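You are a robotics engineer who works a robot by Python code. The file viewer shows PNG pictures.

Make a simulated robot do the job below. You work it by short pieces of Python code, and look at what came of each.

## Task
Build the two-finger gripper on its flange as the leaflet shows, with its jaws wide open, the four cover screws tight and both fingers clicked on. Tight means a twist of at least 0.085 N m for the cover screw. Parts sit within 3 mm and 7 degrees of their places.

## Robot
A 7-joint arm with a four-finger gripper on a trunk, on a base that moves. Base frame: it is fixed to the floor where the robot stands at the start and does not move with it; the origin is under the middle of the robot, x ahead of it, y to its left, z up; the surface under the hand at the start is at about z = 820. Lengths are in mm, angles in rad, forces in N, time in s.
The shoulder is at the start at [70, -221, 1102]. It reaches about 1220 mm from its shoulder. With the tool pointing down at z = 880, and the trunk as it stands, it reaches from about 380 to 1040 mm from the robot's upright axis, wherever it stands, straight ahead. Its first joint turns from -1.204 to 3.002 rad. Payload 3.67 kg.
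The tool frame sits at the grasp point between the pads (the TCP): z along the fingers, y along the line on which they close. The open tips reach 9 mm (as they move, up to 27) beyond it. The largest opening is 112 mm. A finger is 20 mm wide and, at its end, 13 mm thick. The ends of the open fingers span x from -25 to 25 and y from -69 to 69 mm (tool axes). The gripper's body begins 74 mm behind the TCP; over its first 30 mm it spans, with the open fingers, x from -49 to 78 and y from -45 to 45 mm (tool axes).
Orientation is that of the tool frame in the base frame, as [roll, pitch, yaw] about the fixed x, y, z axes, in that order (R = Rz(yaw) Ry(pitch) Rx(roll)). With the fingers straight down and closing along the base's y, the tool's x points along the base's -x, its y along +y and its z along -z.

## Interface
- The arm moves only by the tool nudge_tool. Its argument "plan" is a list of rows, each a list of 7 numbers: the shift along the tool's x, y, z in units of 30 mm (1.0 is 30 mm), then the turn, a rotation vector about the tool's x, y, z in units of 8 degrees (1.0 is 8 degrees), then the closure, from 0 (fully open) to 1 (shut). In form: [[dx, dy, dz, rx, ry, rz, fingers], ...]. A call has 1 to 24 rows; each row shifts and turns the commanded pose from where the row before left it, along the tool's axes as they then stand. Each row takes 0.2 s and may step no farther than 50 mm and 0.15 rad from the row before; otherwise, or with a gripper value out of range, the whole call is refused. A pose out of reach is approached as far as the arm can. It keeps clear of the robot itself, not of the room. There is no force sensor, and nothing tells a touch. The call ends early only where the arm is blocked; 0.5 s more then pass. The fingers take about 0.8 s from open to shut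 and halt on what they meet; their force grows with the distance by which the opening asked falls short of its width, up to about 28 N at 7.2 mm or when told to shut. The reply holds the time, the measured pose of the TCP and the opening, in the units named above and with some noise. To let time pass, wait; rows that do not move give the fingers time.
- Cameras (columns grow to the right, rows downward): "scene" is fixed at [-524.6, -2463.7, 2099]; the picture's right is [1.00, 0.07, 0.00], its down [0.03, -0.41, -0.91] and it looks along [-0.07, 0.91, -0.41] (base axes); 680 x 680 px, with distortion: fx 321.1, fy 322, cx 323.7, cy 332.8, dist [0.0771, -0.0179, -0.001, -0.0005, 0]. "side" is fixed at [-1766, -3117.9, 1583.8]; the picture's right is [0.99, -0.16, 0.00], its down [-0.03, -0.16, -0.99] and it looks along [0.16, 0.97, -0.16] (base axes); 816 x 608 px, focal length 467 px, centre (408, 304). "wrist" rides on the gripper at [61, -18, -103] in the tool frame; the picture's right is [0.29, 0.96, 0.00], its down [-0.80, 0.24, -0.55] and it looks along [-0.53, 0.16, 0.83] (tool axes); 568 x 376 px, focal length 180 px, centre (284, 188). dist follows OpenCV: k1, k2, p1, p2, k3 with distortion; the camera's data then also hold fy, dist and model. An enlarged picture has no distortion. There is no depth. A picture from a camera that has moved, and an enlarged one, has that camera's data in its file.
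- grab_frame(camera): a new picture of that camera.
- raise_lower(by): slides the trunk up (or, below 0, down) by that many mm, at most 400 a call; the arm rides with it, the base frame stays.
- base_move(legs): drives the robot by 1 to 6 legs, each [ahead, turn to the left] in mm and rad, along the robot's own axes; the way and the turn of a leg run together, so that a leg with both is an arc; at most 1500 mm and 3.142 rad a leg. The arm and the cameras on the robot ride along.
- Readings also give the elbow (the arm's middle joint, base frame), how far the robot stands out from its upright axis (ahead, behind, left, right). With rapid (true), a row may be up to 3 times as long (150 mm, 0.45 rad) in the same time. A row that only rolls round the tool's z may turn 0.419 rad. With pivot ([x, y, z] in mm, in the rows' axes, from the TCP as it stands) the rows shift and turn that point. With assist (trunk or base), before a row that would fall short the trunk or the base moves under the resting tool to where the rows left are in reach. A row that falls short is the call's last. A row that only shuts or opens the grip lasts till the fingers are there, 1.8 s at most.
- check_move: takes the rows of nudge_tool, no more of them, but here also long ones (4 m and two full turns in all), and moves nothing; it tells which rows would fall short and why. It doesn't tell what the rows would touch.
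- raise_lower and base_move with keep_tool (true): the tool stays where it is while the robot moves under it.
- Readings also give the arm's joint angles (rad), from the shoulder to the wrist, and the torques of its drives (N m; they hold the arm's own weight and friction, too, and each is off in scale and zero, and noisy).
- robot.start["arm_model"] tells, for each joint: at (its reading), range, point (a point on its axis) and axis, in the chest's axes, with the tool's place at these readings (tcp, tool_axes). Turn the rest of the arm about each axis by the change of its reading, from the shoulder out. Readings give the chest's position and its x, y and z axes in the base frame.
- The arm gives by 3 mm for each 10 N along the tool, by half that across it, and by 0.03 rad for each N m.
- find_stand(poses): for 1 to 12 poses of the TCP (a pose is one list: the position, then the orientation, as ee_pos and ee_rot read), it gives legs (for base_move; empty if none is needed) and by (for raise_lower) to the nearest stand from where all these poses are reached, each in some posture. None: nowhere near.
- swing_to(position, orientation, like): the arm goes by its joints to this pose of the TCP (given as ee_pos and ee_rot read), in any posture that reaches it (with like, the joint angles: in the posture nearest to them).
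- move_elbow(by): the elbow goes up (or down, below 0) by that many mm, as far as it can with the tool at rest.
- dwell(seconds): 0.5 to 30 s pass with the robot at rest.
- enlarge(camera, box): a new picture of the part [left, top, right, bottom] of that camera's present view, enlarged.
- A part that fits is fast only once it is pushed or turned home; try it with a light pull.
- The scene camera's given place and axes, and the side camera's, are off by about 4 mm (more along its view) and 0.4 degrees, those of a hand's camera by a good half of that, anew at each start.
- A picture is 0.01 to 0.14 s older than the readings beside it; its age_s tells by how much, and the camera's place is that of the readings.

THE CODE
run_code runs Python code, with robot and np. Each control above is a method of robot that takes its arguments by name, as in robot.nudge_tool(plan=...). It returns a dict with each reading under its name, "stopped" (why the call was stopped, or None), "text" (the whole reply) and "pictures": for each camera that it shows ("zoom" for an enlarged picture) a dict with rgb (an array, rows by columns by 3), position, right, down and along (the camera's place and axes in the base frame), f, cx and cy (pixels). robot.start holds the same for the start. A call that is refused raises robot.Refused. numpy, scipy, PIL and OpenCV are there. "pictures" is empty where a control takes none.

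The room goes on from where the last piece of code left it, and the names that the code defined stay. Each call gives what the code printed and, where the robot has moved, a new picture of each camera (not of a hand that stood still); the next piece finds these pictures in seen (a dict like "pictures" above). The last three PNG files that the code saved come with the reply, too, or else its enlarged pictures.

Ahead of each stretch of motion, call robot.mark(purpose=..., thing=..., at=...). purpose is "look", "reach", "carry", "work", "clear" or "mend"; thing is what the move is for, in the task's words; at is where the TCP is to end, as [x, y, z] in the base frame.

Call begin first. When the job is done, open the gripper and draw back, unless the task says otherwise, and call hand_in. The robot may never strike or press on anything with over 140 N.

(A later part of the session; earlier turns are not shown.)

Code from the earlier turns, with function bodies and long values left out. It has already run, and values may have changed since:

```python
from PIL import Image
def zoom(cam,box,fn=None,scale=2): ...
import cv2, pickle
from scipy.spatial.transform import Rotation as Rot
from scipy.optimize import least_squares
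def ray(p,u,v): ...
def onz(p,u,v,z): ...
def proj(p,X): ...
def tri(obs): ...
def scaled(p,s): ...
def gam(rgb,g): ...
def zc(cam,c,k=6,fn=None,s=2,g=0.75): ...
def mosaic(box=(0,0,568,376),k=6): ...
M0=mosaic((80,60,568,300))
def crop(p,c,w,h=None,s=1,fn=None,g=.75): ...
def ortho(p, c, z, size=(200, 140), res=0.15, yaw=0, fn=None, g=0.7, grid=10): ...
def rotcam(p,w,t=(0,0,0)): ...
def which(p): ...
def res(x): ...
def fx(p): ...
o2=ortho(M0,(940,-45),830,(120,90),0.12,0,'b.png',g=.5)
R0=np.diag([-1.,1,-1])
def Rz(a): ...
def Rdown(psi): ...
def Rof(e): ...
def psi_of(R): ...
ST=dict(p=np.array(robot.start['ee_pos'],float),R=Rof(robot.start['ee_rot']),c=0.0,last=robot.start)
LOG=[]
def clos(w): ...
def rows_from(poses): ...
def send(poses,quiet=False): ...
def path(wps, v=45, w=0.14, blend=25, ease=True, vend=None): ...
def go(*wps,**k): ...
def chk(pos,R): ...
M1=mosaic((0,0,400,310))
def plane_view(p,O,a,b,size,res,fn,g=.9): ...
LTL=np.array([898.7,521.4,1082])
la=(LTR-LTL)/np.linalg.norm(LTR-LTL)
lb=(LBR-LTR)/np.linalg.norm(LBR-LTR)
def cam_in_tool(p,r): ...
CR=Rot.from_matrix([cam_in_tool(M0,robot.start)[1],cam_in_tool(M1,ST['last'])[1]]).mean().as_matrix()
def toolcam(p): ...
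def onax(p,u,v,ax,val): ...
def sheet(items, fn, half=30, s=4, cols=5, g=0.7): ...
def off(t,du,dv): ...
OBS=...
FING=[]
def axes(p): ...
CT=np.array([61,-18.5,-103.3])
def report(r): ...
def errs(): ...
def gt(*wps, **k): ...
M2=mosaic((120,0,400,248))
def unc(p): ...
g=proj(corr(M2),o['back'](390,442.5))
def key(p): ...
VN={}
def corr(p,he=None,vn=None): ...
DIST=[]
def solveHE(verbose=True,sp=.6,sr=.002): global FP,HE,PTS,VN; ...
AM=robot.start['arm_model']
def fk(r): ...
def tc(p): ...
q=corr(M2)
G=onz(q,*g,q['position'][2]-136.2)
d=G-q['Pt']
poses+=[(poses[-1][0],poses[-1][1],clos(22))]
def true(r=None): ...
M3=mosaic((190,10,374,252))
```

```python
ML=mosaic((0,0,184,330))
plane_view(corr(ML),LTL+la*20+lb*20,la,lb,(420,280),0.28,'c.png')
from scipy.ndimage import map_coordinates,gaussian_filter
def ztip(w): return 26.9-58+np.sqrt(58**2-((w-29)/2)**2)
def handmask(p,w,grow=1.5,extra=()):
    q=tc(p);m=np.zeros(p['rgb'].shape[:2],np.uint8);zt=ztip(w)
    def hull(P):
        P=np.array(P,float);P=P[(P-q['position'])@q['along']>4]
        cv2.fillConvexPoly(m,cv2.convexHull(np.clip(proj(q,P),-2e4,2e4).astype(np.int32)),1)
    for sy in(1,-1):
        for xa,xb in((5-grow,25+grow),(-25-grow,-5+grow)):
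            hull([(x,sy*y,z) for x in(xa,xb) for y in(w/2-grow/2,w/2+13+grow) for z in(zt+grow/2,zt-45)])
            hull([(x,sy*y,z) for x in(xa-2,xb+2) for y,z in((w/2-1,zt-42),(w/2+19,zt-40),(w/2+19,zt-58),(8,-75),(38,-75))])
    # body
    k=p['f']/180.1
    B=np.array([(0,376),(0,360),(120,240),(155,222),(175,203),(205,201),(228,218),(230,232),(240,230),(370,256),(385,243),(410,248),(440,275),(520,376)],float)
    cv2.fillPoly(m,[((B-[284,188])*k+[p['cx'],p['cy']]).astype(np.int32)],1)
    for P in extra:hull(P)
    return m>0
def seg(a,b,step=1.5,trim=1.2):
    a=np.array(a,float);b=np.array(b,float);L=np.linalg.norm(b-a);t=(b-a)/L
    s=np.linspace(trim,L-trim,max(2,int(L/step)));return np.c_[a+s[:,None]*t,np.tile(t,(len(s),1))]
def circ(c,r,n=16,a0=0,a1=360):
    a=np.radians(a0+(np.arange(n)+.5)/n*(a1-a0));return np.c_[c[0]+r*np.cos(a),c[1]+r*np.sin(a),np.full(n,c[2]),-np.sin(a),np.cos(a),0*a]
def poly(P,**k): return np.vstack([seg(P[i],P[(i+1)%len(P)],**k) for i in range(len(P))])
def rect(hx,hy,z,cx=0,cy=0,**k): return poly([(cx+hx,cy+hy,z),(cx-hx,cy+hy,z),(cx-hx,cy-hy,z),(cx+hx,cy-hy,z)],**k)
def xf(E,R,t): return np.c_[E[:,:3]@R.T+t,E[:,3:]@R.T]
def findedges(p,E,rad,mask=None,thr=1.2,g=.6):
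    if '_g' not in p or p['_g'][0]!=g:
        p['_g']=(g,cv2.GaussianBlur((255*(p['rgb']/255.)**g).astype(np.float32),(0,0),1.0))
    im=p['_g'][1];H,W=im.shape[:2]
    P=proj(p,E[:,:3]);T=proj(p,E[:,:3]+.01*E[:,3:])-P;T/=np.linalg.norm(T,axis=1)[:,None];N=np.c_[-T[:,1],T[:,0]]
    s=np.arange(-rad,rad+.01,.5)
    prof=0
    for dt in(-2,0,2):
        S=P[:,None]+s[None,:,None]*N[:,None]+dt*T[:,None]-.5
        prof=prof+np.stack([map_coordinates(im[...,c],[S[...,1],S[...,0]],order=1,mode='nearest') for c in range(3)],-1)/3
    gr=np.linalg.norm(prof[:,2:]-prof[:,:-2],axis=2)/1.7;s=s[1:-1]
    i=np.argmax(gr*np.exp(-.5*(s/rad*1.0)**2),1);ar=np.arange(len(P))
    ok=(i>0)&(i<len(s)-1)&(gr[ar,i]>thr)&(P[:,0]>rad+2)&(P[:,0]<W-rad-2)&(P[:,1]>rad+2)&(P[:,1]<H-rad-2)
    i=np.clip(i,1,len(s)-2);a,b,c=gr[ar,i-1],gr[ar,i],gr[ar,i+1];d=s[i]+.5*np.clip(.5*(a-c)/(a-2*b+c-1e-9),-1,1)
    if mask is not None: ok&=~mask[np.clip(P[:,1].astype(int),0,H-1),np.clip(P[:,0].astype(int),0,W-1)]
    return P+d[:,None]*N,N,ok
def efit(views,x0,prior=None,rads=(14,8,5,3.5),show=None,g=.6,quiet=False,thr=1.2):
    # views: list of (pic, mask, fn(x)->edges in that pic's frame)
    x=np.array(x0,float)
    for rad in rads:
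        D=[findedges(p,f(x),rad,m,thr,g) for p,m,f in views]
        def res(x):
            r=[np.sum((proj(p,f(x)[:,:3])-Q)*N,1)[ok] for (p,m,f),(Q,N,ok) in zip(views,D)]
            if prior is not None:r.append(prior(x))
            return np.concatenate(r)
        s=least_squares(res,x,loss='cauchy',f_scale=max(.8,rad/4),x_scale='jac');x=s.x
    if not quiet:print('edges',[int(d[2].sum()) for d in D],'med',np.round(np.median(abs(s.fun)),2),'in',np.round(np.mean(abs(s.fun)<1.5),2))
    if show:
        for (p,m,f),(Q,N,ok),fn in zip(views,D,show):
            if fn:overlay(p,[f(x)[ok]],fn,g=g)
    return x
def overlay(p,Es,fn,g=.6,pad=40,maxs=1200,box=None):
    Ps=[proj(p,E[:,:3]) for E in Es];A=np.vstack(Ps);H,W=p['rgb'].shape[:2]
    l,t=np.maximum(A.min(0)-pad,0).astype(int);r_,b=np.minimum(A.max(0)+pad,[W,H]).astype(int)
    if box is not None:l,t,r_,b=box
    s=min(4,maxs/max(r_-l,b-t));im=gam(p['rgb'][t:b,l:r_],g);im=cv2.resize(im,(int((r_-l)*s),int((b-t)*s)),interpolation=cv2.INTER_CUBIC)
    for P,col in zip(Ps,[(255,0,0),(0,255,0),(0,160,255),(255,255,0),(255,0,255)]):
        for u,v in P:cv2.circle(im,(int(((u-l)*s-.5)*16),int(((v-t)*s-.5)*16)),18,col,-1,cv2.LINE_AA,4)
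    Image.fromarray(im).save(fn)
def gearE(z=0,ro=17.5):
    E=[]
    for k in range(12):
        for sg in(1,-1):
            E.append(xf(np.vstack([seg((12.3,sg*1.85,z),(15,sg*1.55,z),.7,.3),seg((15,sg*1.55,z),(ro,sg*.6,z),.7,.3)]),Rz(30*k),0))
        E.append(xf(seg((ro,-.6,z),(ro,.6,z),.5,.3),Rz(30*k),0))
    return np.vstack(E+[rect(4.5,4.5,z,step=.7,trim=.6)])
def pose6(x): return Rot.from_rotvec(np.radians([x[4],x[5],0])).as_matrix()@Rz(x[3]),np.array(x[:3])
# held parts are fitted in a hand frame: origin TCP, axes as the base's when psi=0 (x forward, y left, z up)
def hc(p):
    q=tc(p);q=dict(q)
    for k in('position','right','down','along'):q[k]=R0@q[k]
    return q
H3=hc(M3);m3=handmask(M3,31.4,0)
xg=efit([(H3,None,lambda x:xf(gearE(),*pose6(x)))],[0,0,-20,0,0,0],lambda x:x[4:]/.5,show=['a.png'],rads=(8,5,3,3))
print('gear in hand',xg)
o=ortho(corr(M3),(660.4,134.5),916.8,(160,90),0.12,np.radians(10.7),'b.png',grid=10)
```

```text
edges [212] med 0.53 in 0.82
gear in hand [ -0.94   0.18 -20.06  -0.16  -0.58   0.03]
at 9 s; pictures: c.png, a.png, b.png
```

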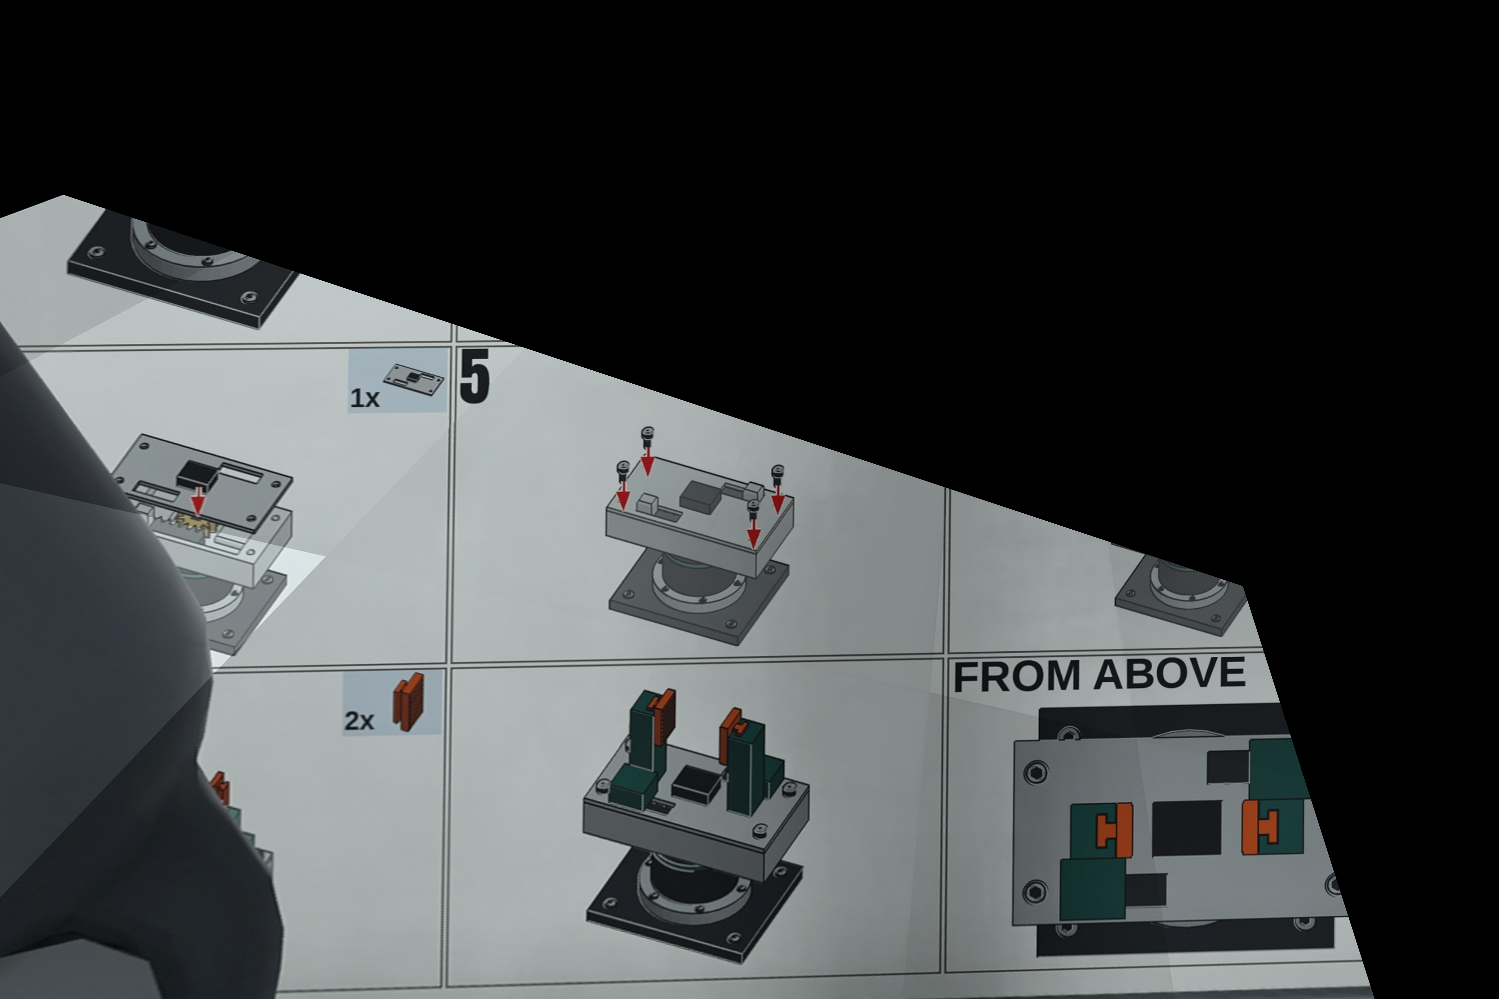

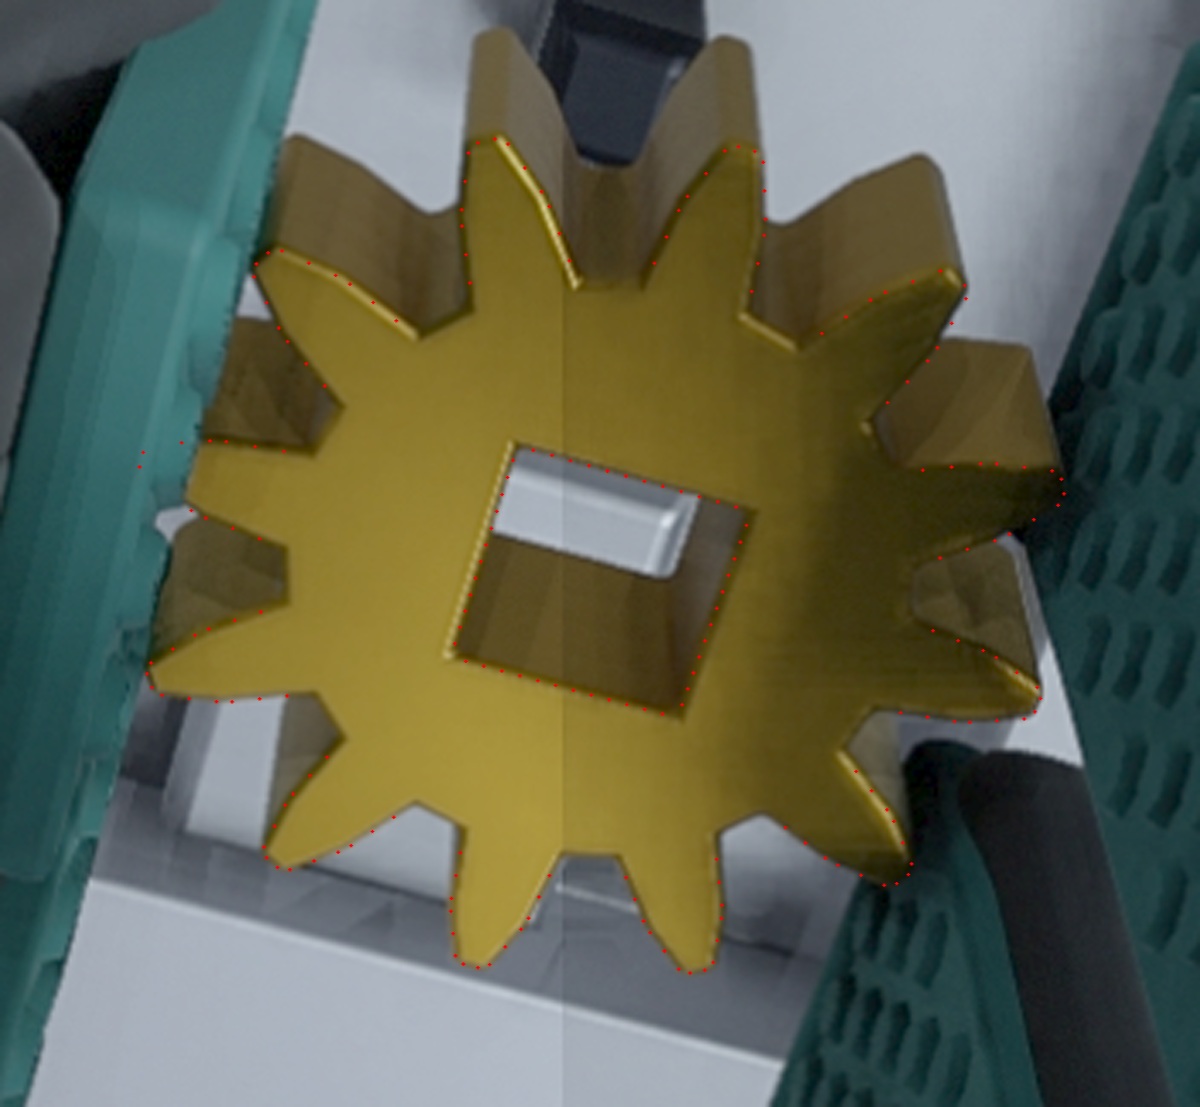

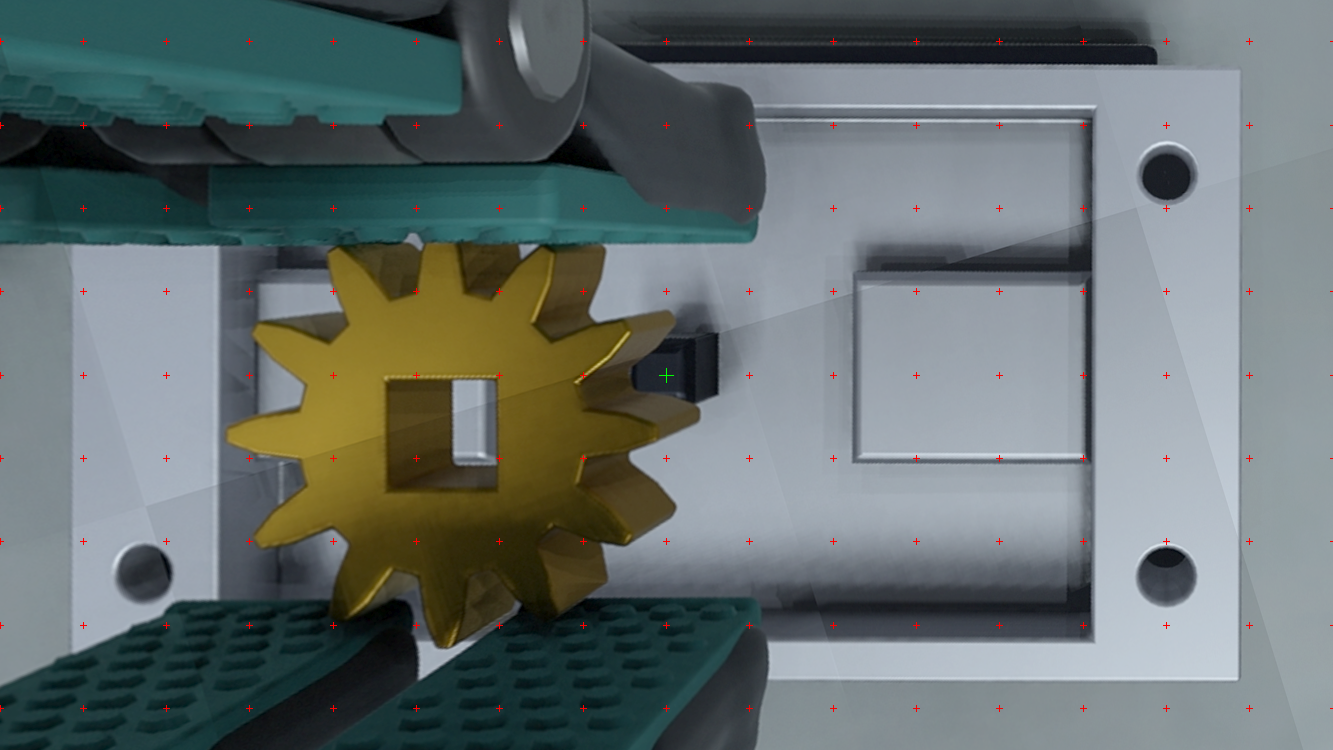

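```python
def houseE(d,shaft=False):
    ox,oy,px,py,hx,hy,hr=d[:7]
    E=[rect(ox,oy,0,step=2.5),rect(px,py,0,step=2.5)]+[circ((sx*hx,sy*hy,0),hr,14) for sx in(1,-1) for sy in(1,-1)]
    return np.vstack(E)
def fixn(a,b,n,trim=1.2):
    a=np.array(a,float);b=np.array(b,float);L=np.linalg.norm(b-a);t=(b-a)/L
    s=np.linspace(trim,L-trim,n);return np.c_[a+s[:,None]*t,np.tile(t,(n,1))]
def rectn(hx,hy,z,nx,ny,cx=0,cy=0,trim=1.2):
    P=[(cx+hx,cy+hy,z),(cx-hx,cy+hy,z),(cx-hx,cy-hy,z),(cx+hx,cy-hy,z)]
    return np.vstack([fixn(P[i],P[(i+1)%4],(nx,ny)[i%2],trim) for i in range(4)])
def houseE(d):
    ox,oy,px,py,hx,hy,hr=d[:7]
    return np.vstack([rectn(ox,oy,0,28,50),rectn(px,py,0,22,36)]+[circ((sx*hx,sy*hy,0),hr,14) for sx in(1,-1) for sy in(1,-1)])
def raw(p): return corr(p,HE,np.zeros(6))
gearbox=[(x,y,z) for x in(-19,20) for y in(-19,19) for z in(19,31)]
HV=[(M0,111.9,(),np.array([630.1,-81.9,1115.8])),(M1,49.8,(),np.array([699.3,-1.0,964.6])),(M3,31.4,[gearbox],true()[0])]
def fitHouse(HV,x0,show=None,rads=(14,8,5,3.5,3.5)):
    views=[]
    for k,(p,w,ex,Pt) in enumerate(HV):
        q=raw(p);q['position']=q['position']+Pt-q['Pt']
        def f(x,k=k,c=q['position']):
            E=xf(houseE(x[4:11]),Rz(x[3]),x[:3]);n=x[11+6*k:17+6*k];Rn=Rot.from_rotvec(np.radians(n[3:])).as_matrix()
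            return xf(E,Rn,c-Rn@c-n[:3])
        views.append((q,handmask(p,w,2,ex),f))
    def prior(x):
        n=x[11:].reshape(-1,6);return np.r_[(n[:,:3]/.4).ravel(),(n[:,3:]/.15).ravel()]*1.5
    return efit(views,np.r_[x0,np.zeros(6*len(HV))],prior,rads=rads,show=show)
x=fitHouse(HV,[660.4,135.2,916.8,10.7,36.7,69.7,32,52.3,24,61,3.5],['a.png',None,'b.png'])
print(x[:4],x[4:11]);print(x[11:].reshape(-1,6))
HP=x[:4].copy();HD=x[4:11].copy()
```

```text
edges [246, 49, 140] med 0.18 in 0.95
[660.8  134.89 916.94  10.64] [36.95 69.9  31.71 52.23 24.13 61.13  3.27]
[[ 0.01  0.01  0.    0.05 -0.02  0.1 ]
 [ 0.03 -0.02  0.01  0.02 -0.    0.01]
 [-0.04  0.01 -0.01  0.17 -0.03 -0.07]]
at 9 s; pictures: a.png, b.png
```

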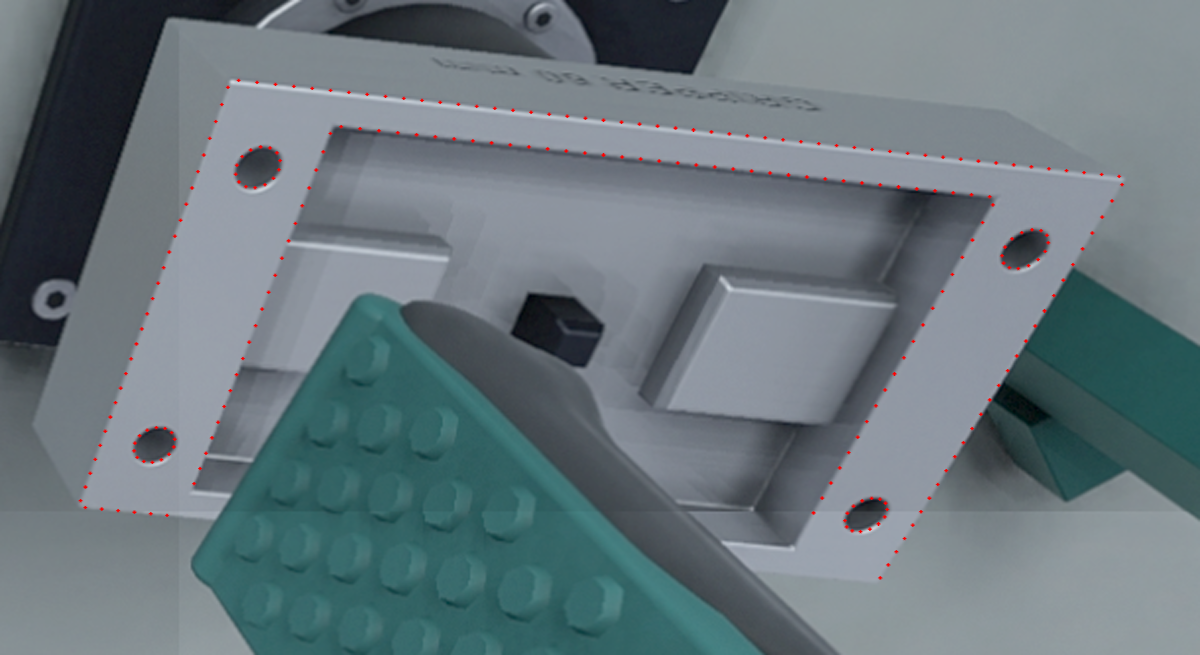

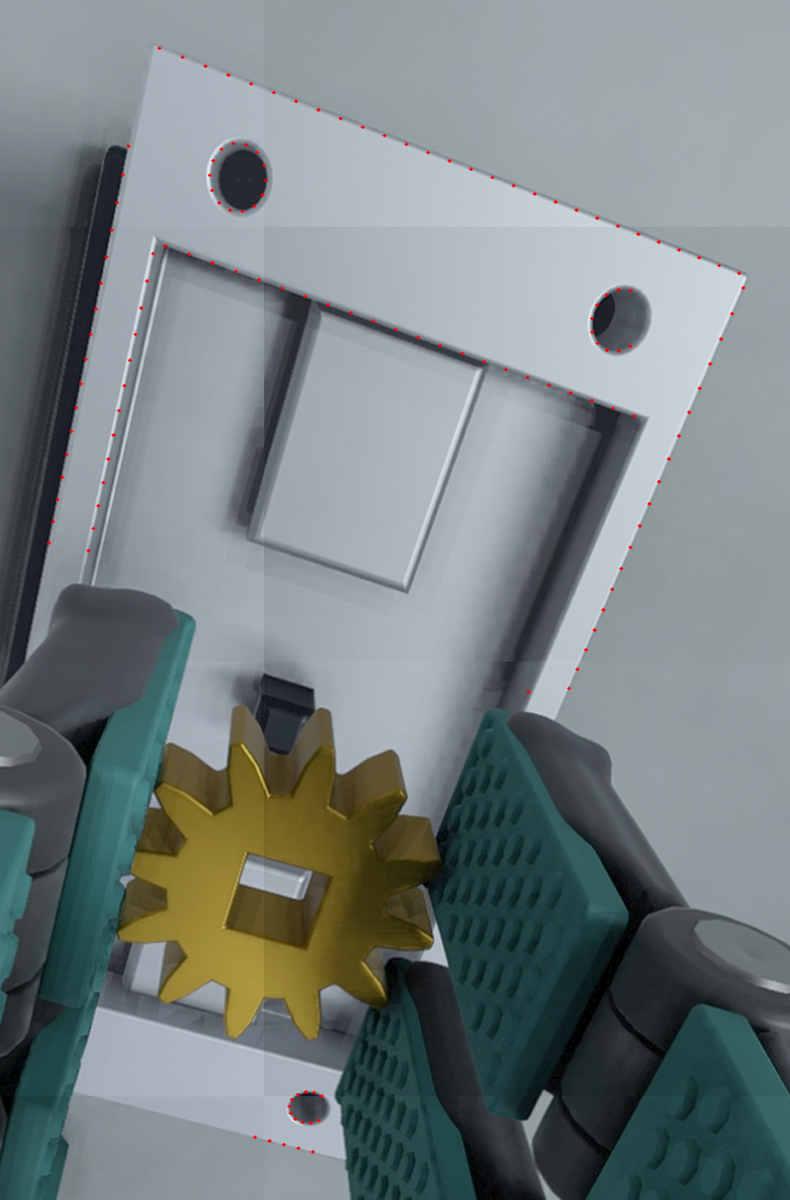

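```python
def W2H(P): return (np.asarray(P)-HP[:3])@Rz(HP[3])
def H2W(P): return np.asarray(P,float)@Rz(HP[3]).T+HP[:3]
def locH(p,w,ex=(),show=None,E=None,Pt=None,rads=(14,8,5,3.5),quiet=False):
    # camera and hand in the housing's frame, from this picture's edges
    q=raw(p);Rh=Rz(HP[3])
    if Pt is not None:q['position']=q['position']+Pt-q['Pt'];q['Pt']=Pt
    q['position']=W2H(q['position']);q['Pt']=W2H(q['Pt']);q['Rt']=Rh.T@q['Rt']
    for k in('right','down','along'):q[k]=Rh.T@q[k]
    c=q['position'].copy();E=houseE(HD) if E is None else E
    def f(x):
        Rn=Rot.from_rotvec(np.radians(x[3:])).as_matrix().T
        return xf(E,Rn,c-Rn@(c+x[:3]))
    x=efit([(q,handmask(p,w,2,ex),f)],np.zeros(6),lambda x:np.r_[x[:3]/.8,x[3:]/.08],rads=rads,show=[show] if show else None,quiet=quiet)
    Rn=Rot.from_rotvec(np.radians(x[3:])).as_matrix()
    for k in('right','down','along','Rt'):q[k]=Rn@q[k]
    q['Pt']=c+x[:3]+Rn@(q['Pt']-c);q['position']=c+x[:3]
    if not quiet:print('corr',x,'hand in housing',q['Pt'],'psi %.2f'%psi_of(q['Rt']),'tilt',np.degrees(Rot.from_matrix(q['Rt']@Rdown(psi_of(q['Rt'])).T).as_rotvec())[:2])
    return q
Q0=locH(M0,111.9);Q3=locH(M3,31.4,[gearbox])
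def hand2(q,P): return q['Pt']+q['Rt']@R0@np.asarray(P,float)
print('gear top in housing',hand2(Q3,xg[:3]))
E=[np.vstack([rectn(4,4,-12,8,8,trim=.3),rectn(4,4,-3,8,8,trim=.3),rectn(3,3,-1,8,8,trim=.3)]),rectn(HD[2],HD[3],-12,30,50)]
overlay(Q0,E,'a.png',g=.5)
overlay(Q0,E[:1],'b.png',g=.4,pad=30);overlay(Q3,E[:1],'c.png',g=.4,pad=50)
```

```text
edges [246] med 0.12 in 1.0
corr [-0.02 -0.06 -0.05 -0.04  0.03 -0.1 ] hand in housing [ -70.2  -207.59  198.77] psi -10.66 tilt [-0.07 -0.06]
edges [140] med 0.22 in 0.91
corr [ 0.18 -0.3   0.16 -0.16  0.01  0.07] hand in housing [ 0.58 -0.63 78.77] psi 90.34 tilt [ 0.05 -0.31]
gear top in housing [ 0.52 -1.55 58.71]
at 9 s; pictures: a.png, b.png, c.png
```

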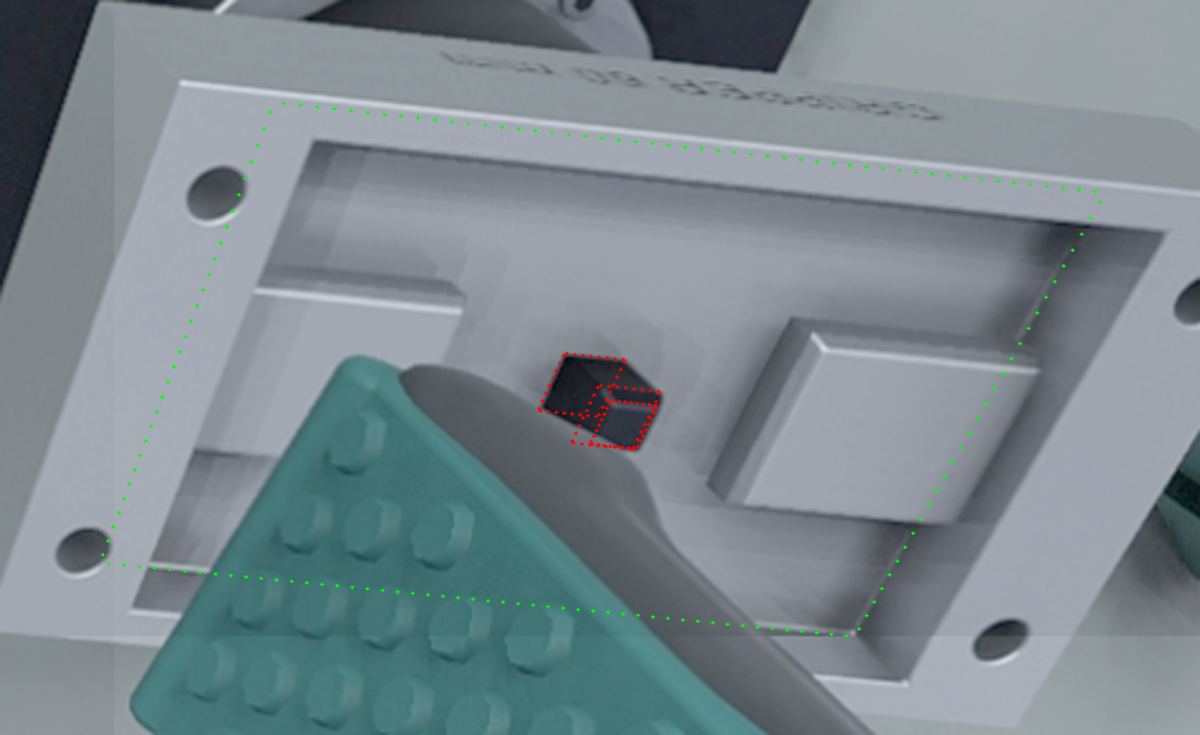

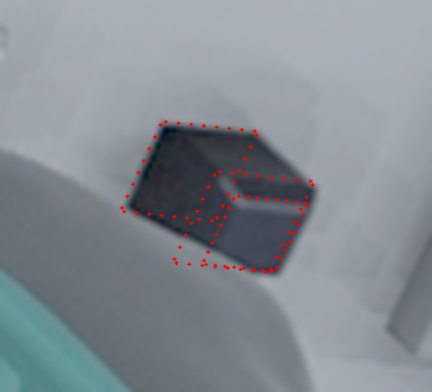

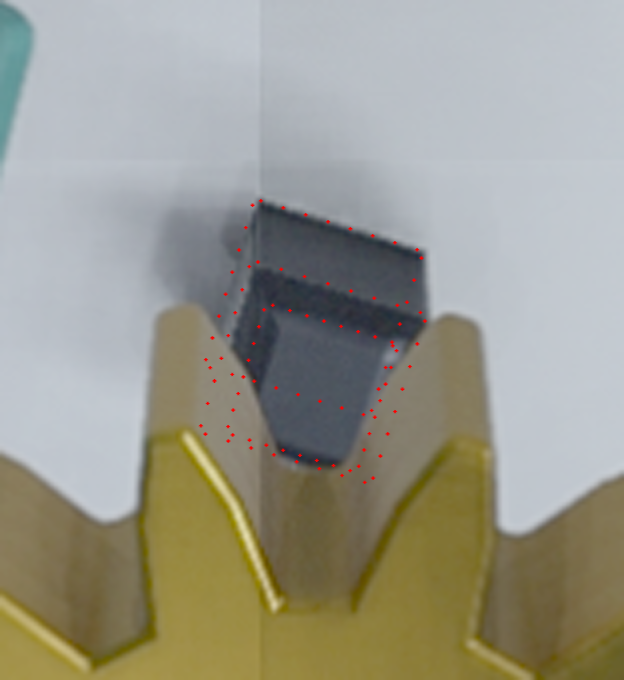

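```python
def relH(d,dpsi=0,c=None,**k):
    return go((ST['p']+Rz(HP[3])@np.array(d,float),Rz(dpsi)@ST['R'],c),**k)
r=relH([-0.3,1.6,-46.2],-0.15,v=25)
M4=mosaic((190,0,374,252))
Q4=locH(M4,31.4,[gearbox],'a.png',Pt=true()[0])
xg=efit([(hc(M4),None,lambda x:xf(gearE(),*pose6(x)))],xg,lambda x:x[4:]/.5,rads=(5,3,3))
print(xg,'gear top in housing',hand2(Q4,xg[:3]))
overlay(Q4,[rectn(2.8,2.8,-.7,10,10,trim=.1)],'b.png',pad=120)
```

```text
t 10.0 TCP [660.69 136.1  948.56] psi 101.04 tilt [ 0.22 -0.18] | true-cmd [ 1.43 -1.23 -1.25] rot [ 0.1  -0.05  0.11] | w 31.4 stop None 
   q [2.337, 0.024, 0.796, 1.766, -0.735, -0.901, -0.651] tau [39.76, 5.75, 5.2, -18.3, -0.14, -0.02, 0.2]
edges [141] med 0.18 in 0.94
corr [-0.05  0.5   0.09 -0.16  0.02 -0.02] hand in housing [ 0.05  1.41 31.55] psi 90.34 tilt [ 0.06 -0.2 ]
edges [211] med 0.4 in 0.87
[ -1.18   0.09 -19.67   0.06   0.24  -0.09] gear top in housing [ 0.04  0.26 11.87]
at 10 s; pictures: scene, wrist, side, a.png, b.png
```

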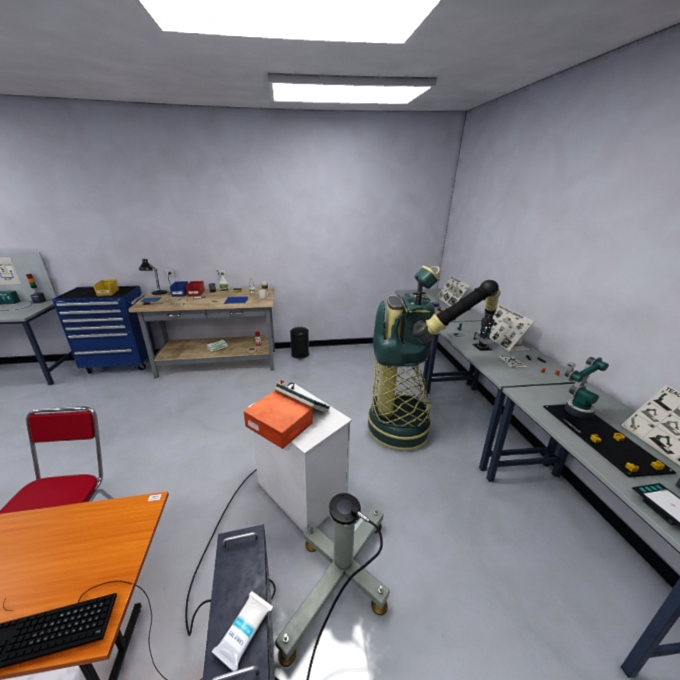

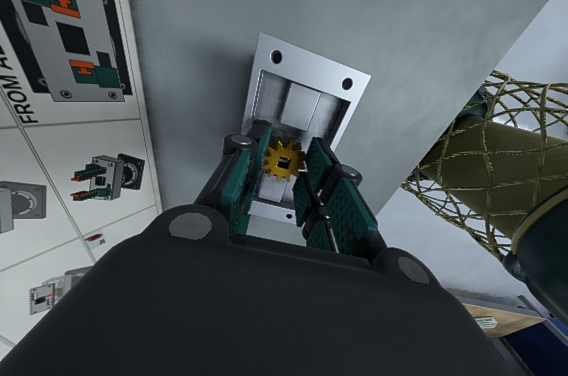

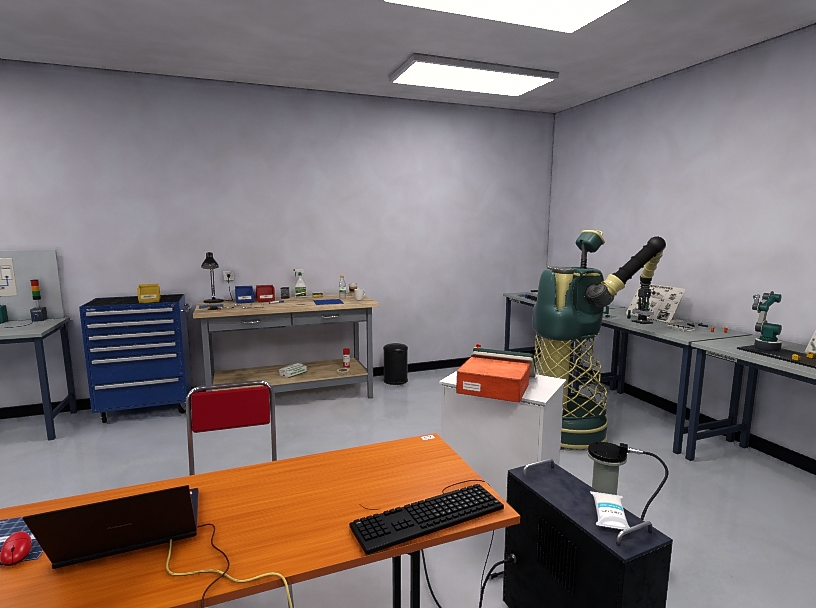

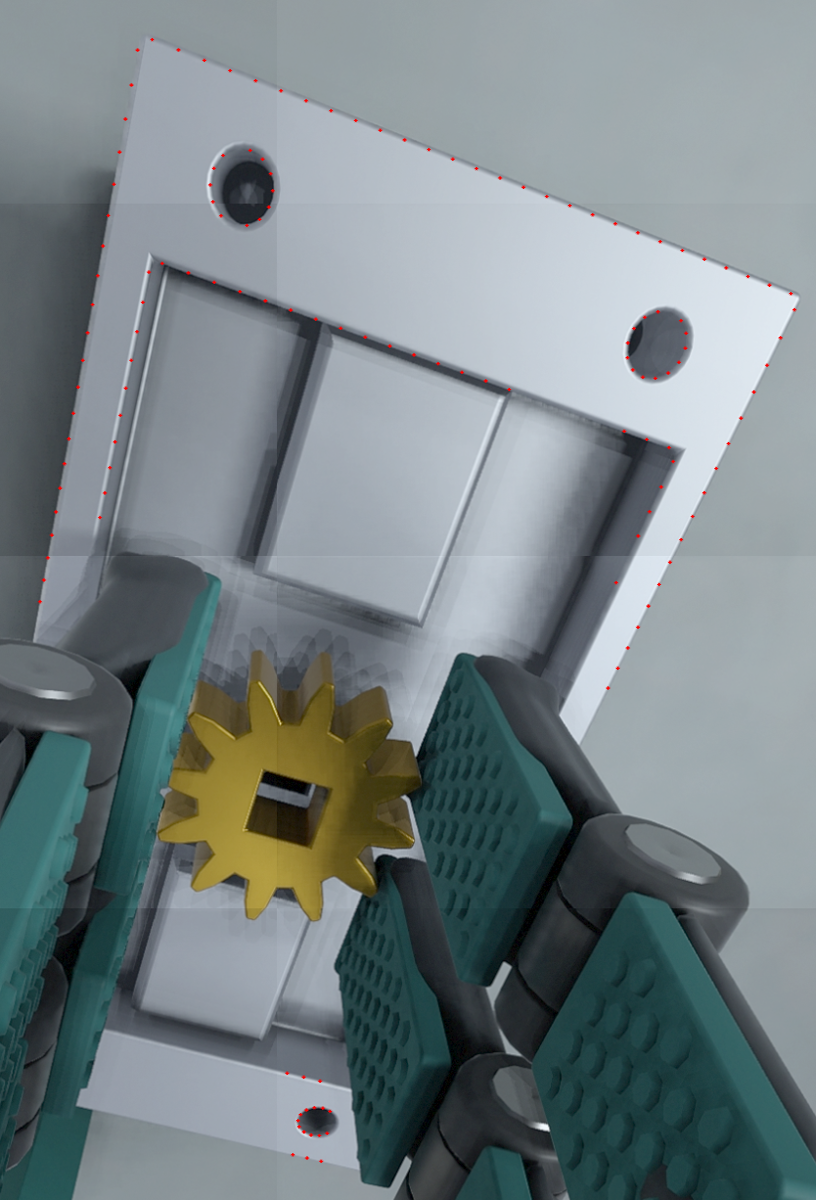

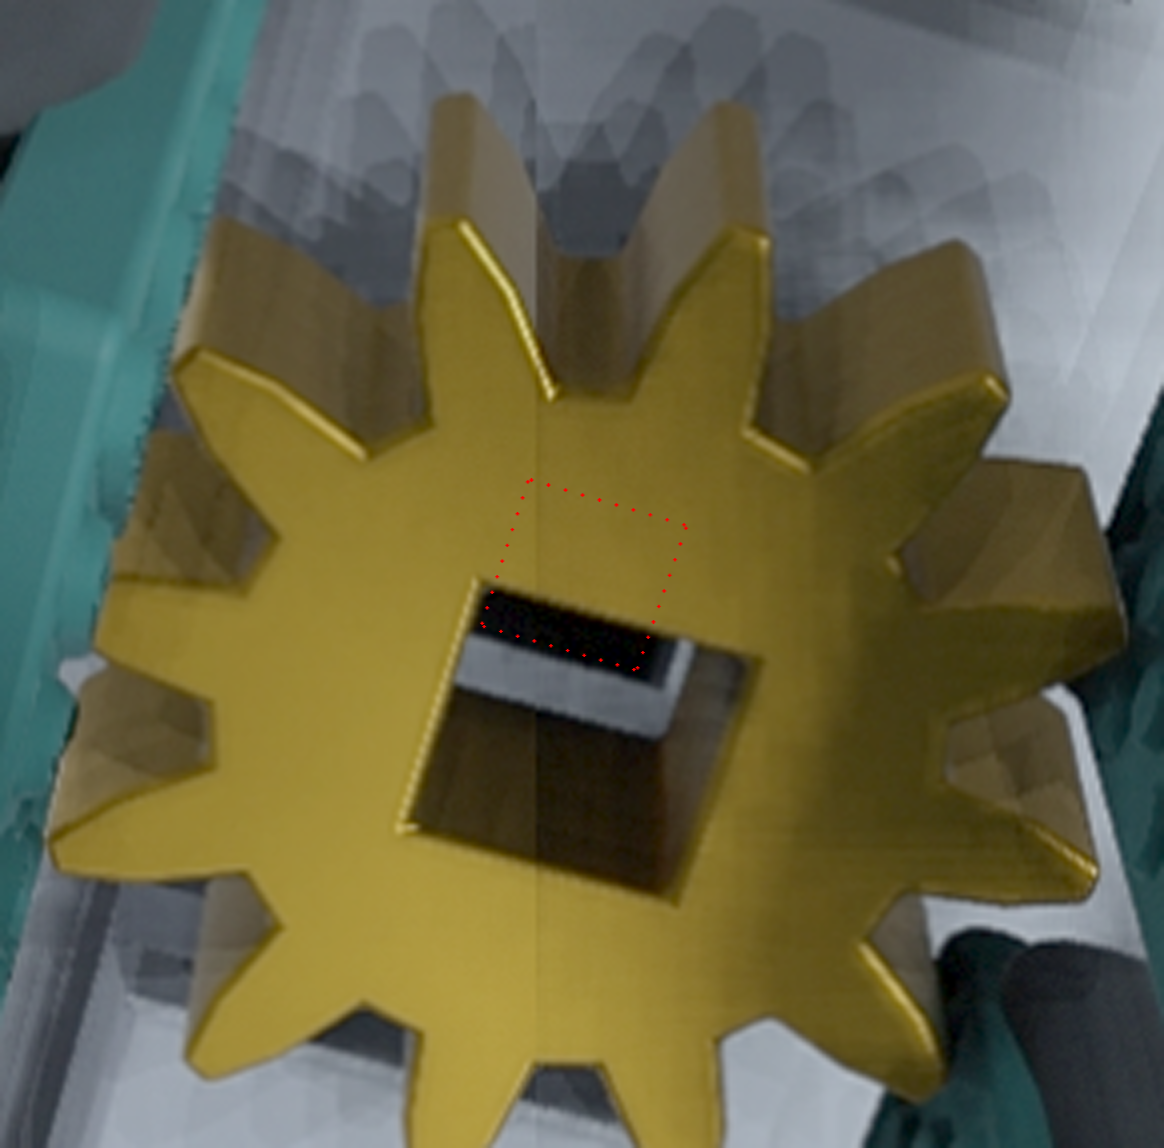

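```python
robot.mark(purpose='work',thing='pinion',at=list(H2W([0,1.1,18])))
r=relH([0,-0.2,-15.3],-0.2,v=4)
M5=mosaic((190,0,374,252))
Q5=locH(M5,31.4,[gearbox],Pt=true()[0])
xg=efit([(hc(M5),None,lambda x:xf(gearE(),*pose6(x)))],xg,lambda x:x[4:]/.5,rads=(8,5,3,3))
print(xg,'gear top in housing',hand2(Q5,xg[:3]))
Image.fromarray(gam(M5['rgb'][300:1300],.7)).save('a.png')
```

```text
t 11.4 TCP [660.45 136.05 935.84] psi 100.55 tilt [ 0.15 -0.08] | true-cmd [ 1.15 -1.08  1.33] rot [ 0.03  0.05 -0.17] | w 31.4 stop None 
   q [2.325, 0.014, 0.784, 1.766, -0.738, -0.883, -0.641] tau [35.61, 4.63, 3.56, -16.57, -0.17, 0.05, 0.19]
edges [136] med 0.23 in 0.94
corr [ 0.26  0.67  0.14 -0.15  0.02  0.01] hand in housing [ 0.09  1.6  18.89] psi 89.89 tilt [ 0.  -0.1]
edges [213] med 0.38 in 0.91
[ -1.18   0.06 -19.62   0.03   0.11   0.08] gear top in housing [ 0.06  0.42 -0.73]
at 11 s; pictures: scene, wrist, side, a.png
```

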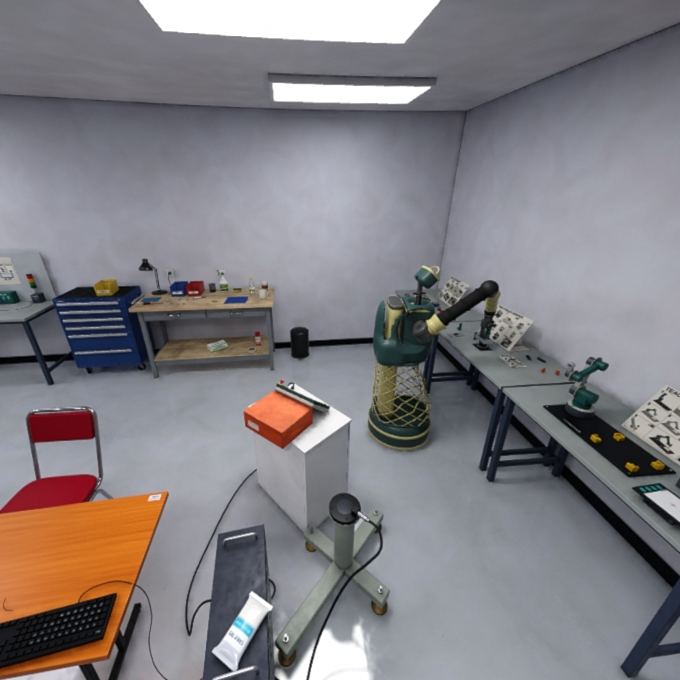

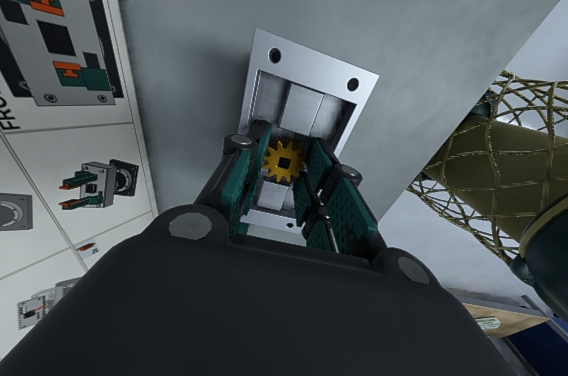

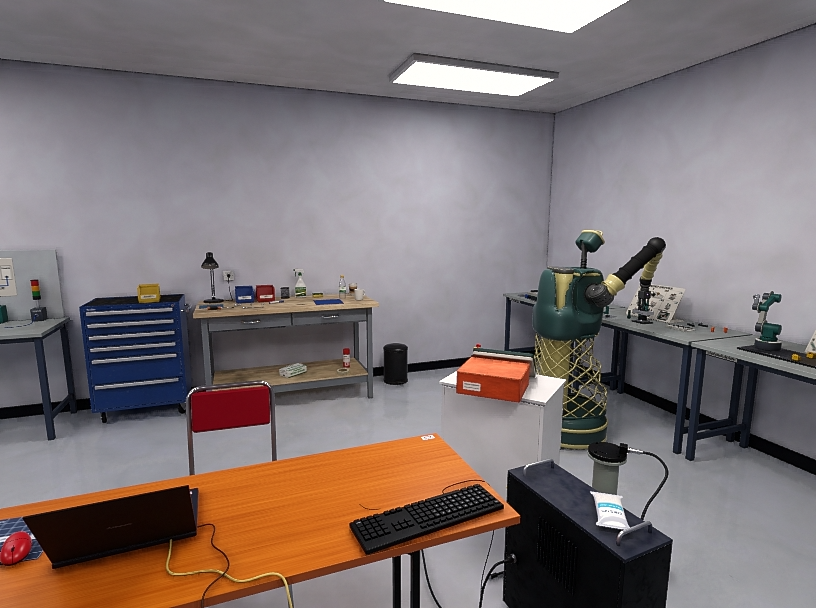

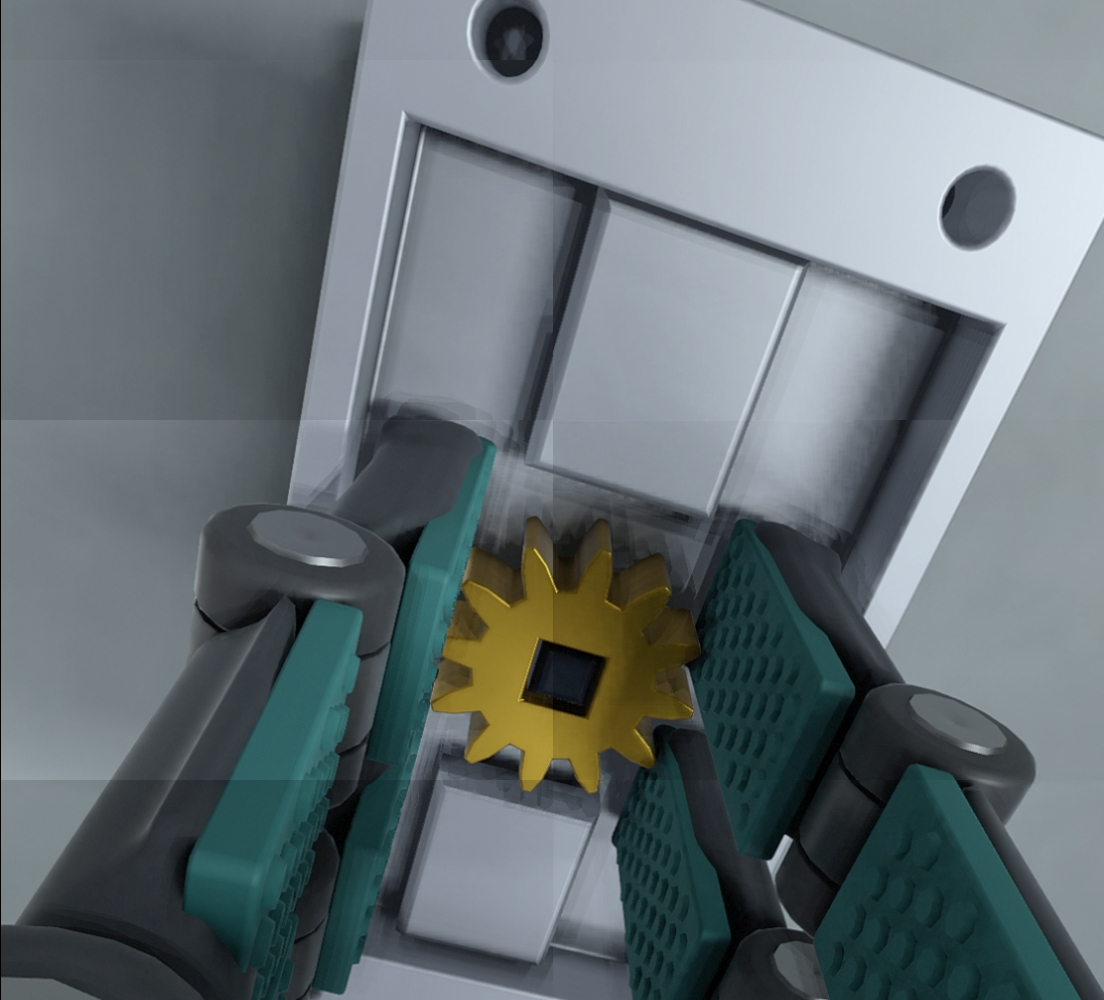

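```python
Eg=gearE();sel=(Eg[:,0]<-14)
x=efit([(hc(M4),None,lambda x:xf(Eg[sel]-[0,0,x[0],0,0,0],*pose6(xg)))],[11],rads=(8,5,3),show=['a.png']);print(x)
overlay(hc(M5),[xf(gearE(-11),*pose6(xg))[sel]],'b.png',pad=60)
```

```text
edges [20] med 0.25 in 1.0
[11.75]
at 11 s; pictures: a.png, b.png
```

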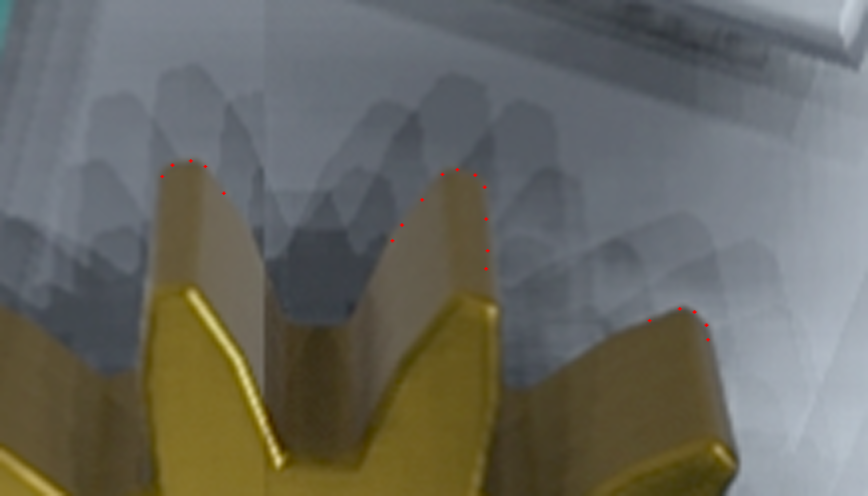

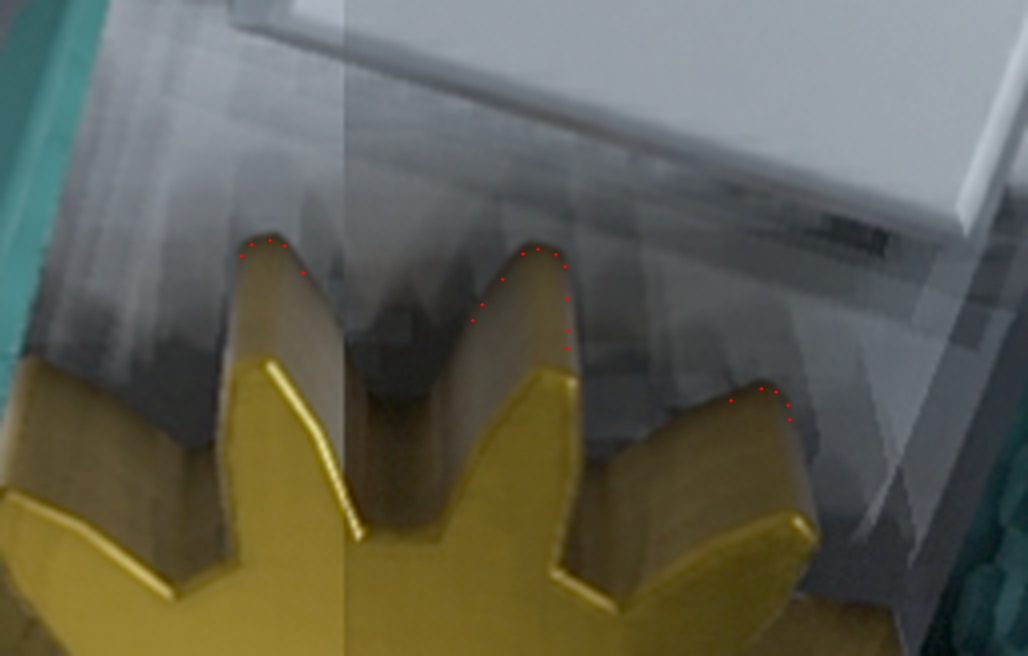

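```python
ZT=818.5
q=raw(M0)
for z in(829,830,831):print(z,[onz(q,*proj(M0,o2['back'](u,v)),z) for u,v in[(161,204),(704,292)]])
print('post top',onz(q,*proj(M0,o2['back'](574,193)),844.5))
robot.mark(purpose='clear',thing='pinion',at=list(H2W([0,1,60])))
p0=ST['p'].copy();Rr=ST['R']
poses=[(p0+[0,0,1.5],Rr,clos(35)),(p0+[0,0,2.5],Rr,clos(35)),(p0+[0,0,12],Rr,clos(35)),(p0+[0,0,35],Rr,clos(35))]
r=send(poses,quiet=True)
Image.fromarray(gam(zc('wrist',(283,150),4)['rgb'],.7)).save('b.png')
robot.mark(purpose='reach',thing='rack',at=[962,-60,862])
r=gt(((790,0,985),Rdown(45)),((960,-58,915),Rdown(-9.6),clos(30)),blend=40)
M6=mosaic((190,60,374,252))
Image.fromarray(gam(M6['rgb'],.6)).save('a.png')
```

```text
829 [array([966.44,  -2.23, 829.  ]), array([955.88, -67.95, 829.  ])]
830 [array([965.43,  -2.48, 830.  ]), array([954.89, -68.03, 830.  ])]
831 [array([964.42,  -2.73, 831.  ]), array([953.91, -68.11, 831.  ])]
post top [952.15 -54.07 844.5 ]
t 16.8 TCP [961.37 -57.23 915.61] psi -9.51 tilt [-0.3   0.07] | true-cmd [ 1.7  -0.51 -0.71] rot [-0.22  0.07 -0.07] | w 30.6 stop None 
   q [2.089, -0.049, 0.3, 1.028, -0.272, -1.094, 0.487] tau [52.66, 0.4, 0.37, -23.26, -0.06, 0.0, 0.22]
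at 17 s; pictures: scene, wrist, side, b.png, a.png
```

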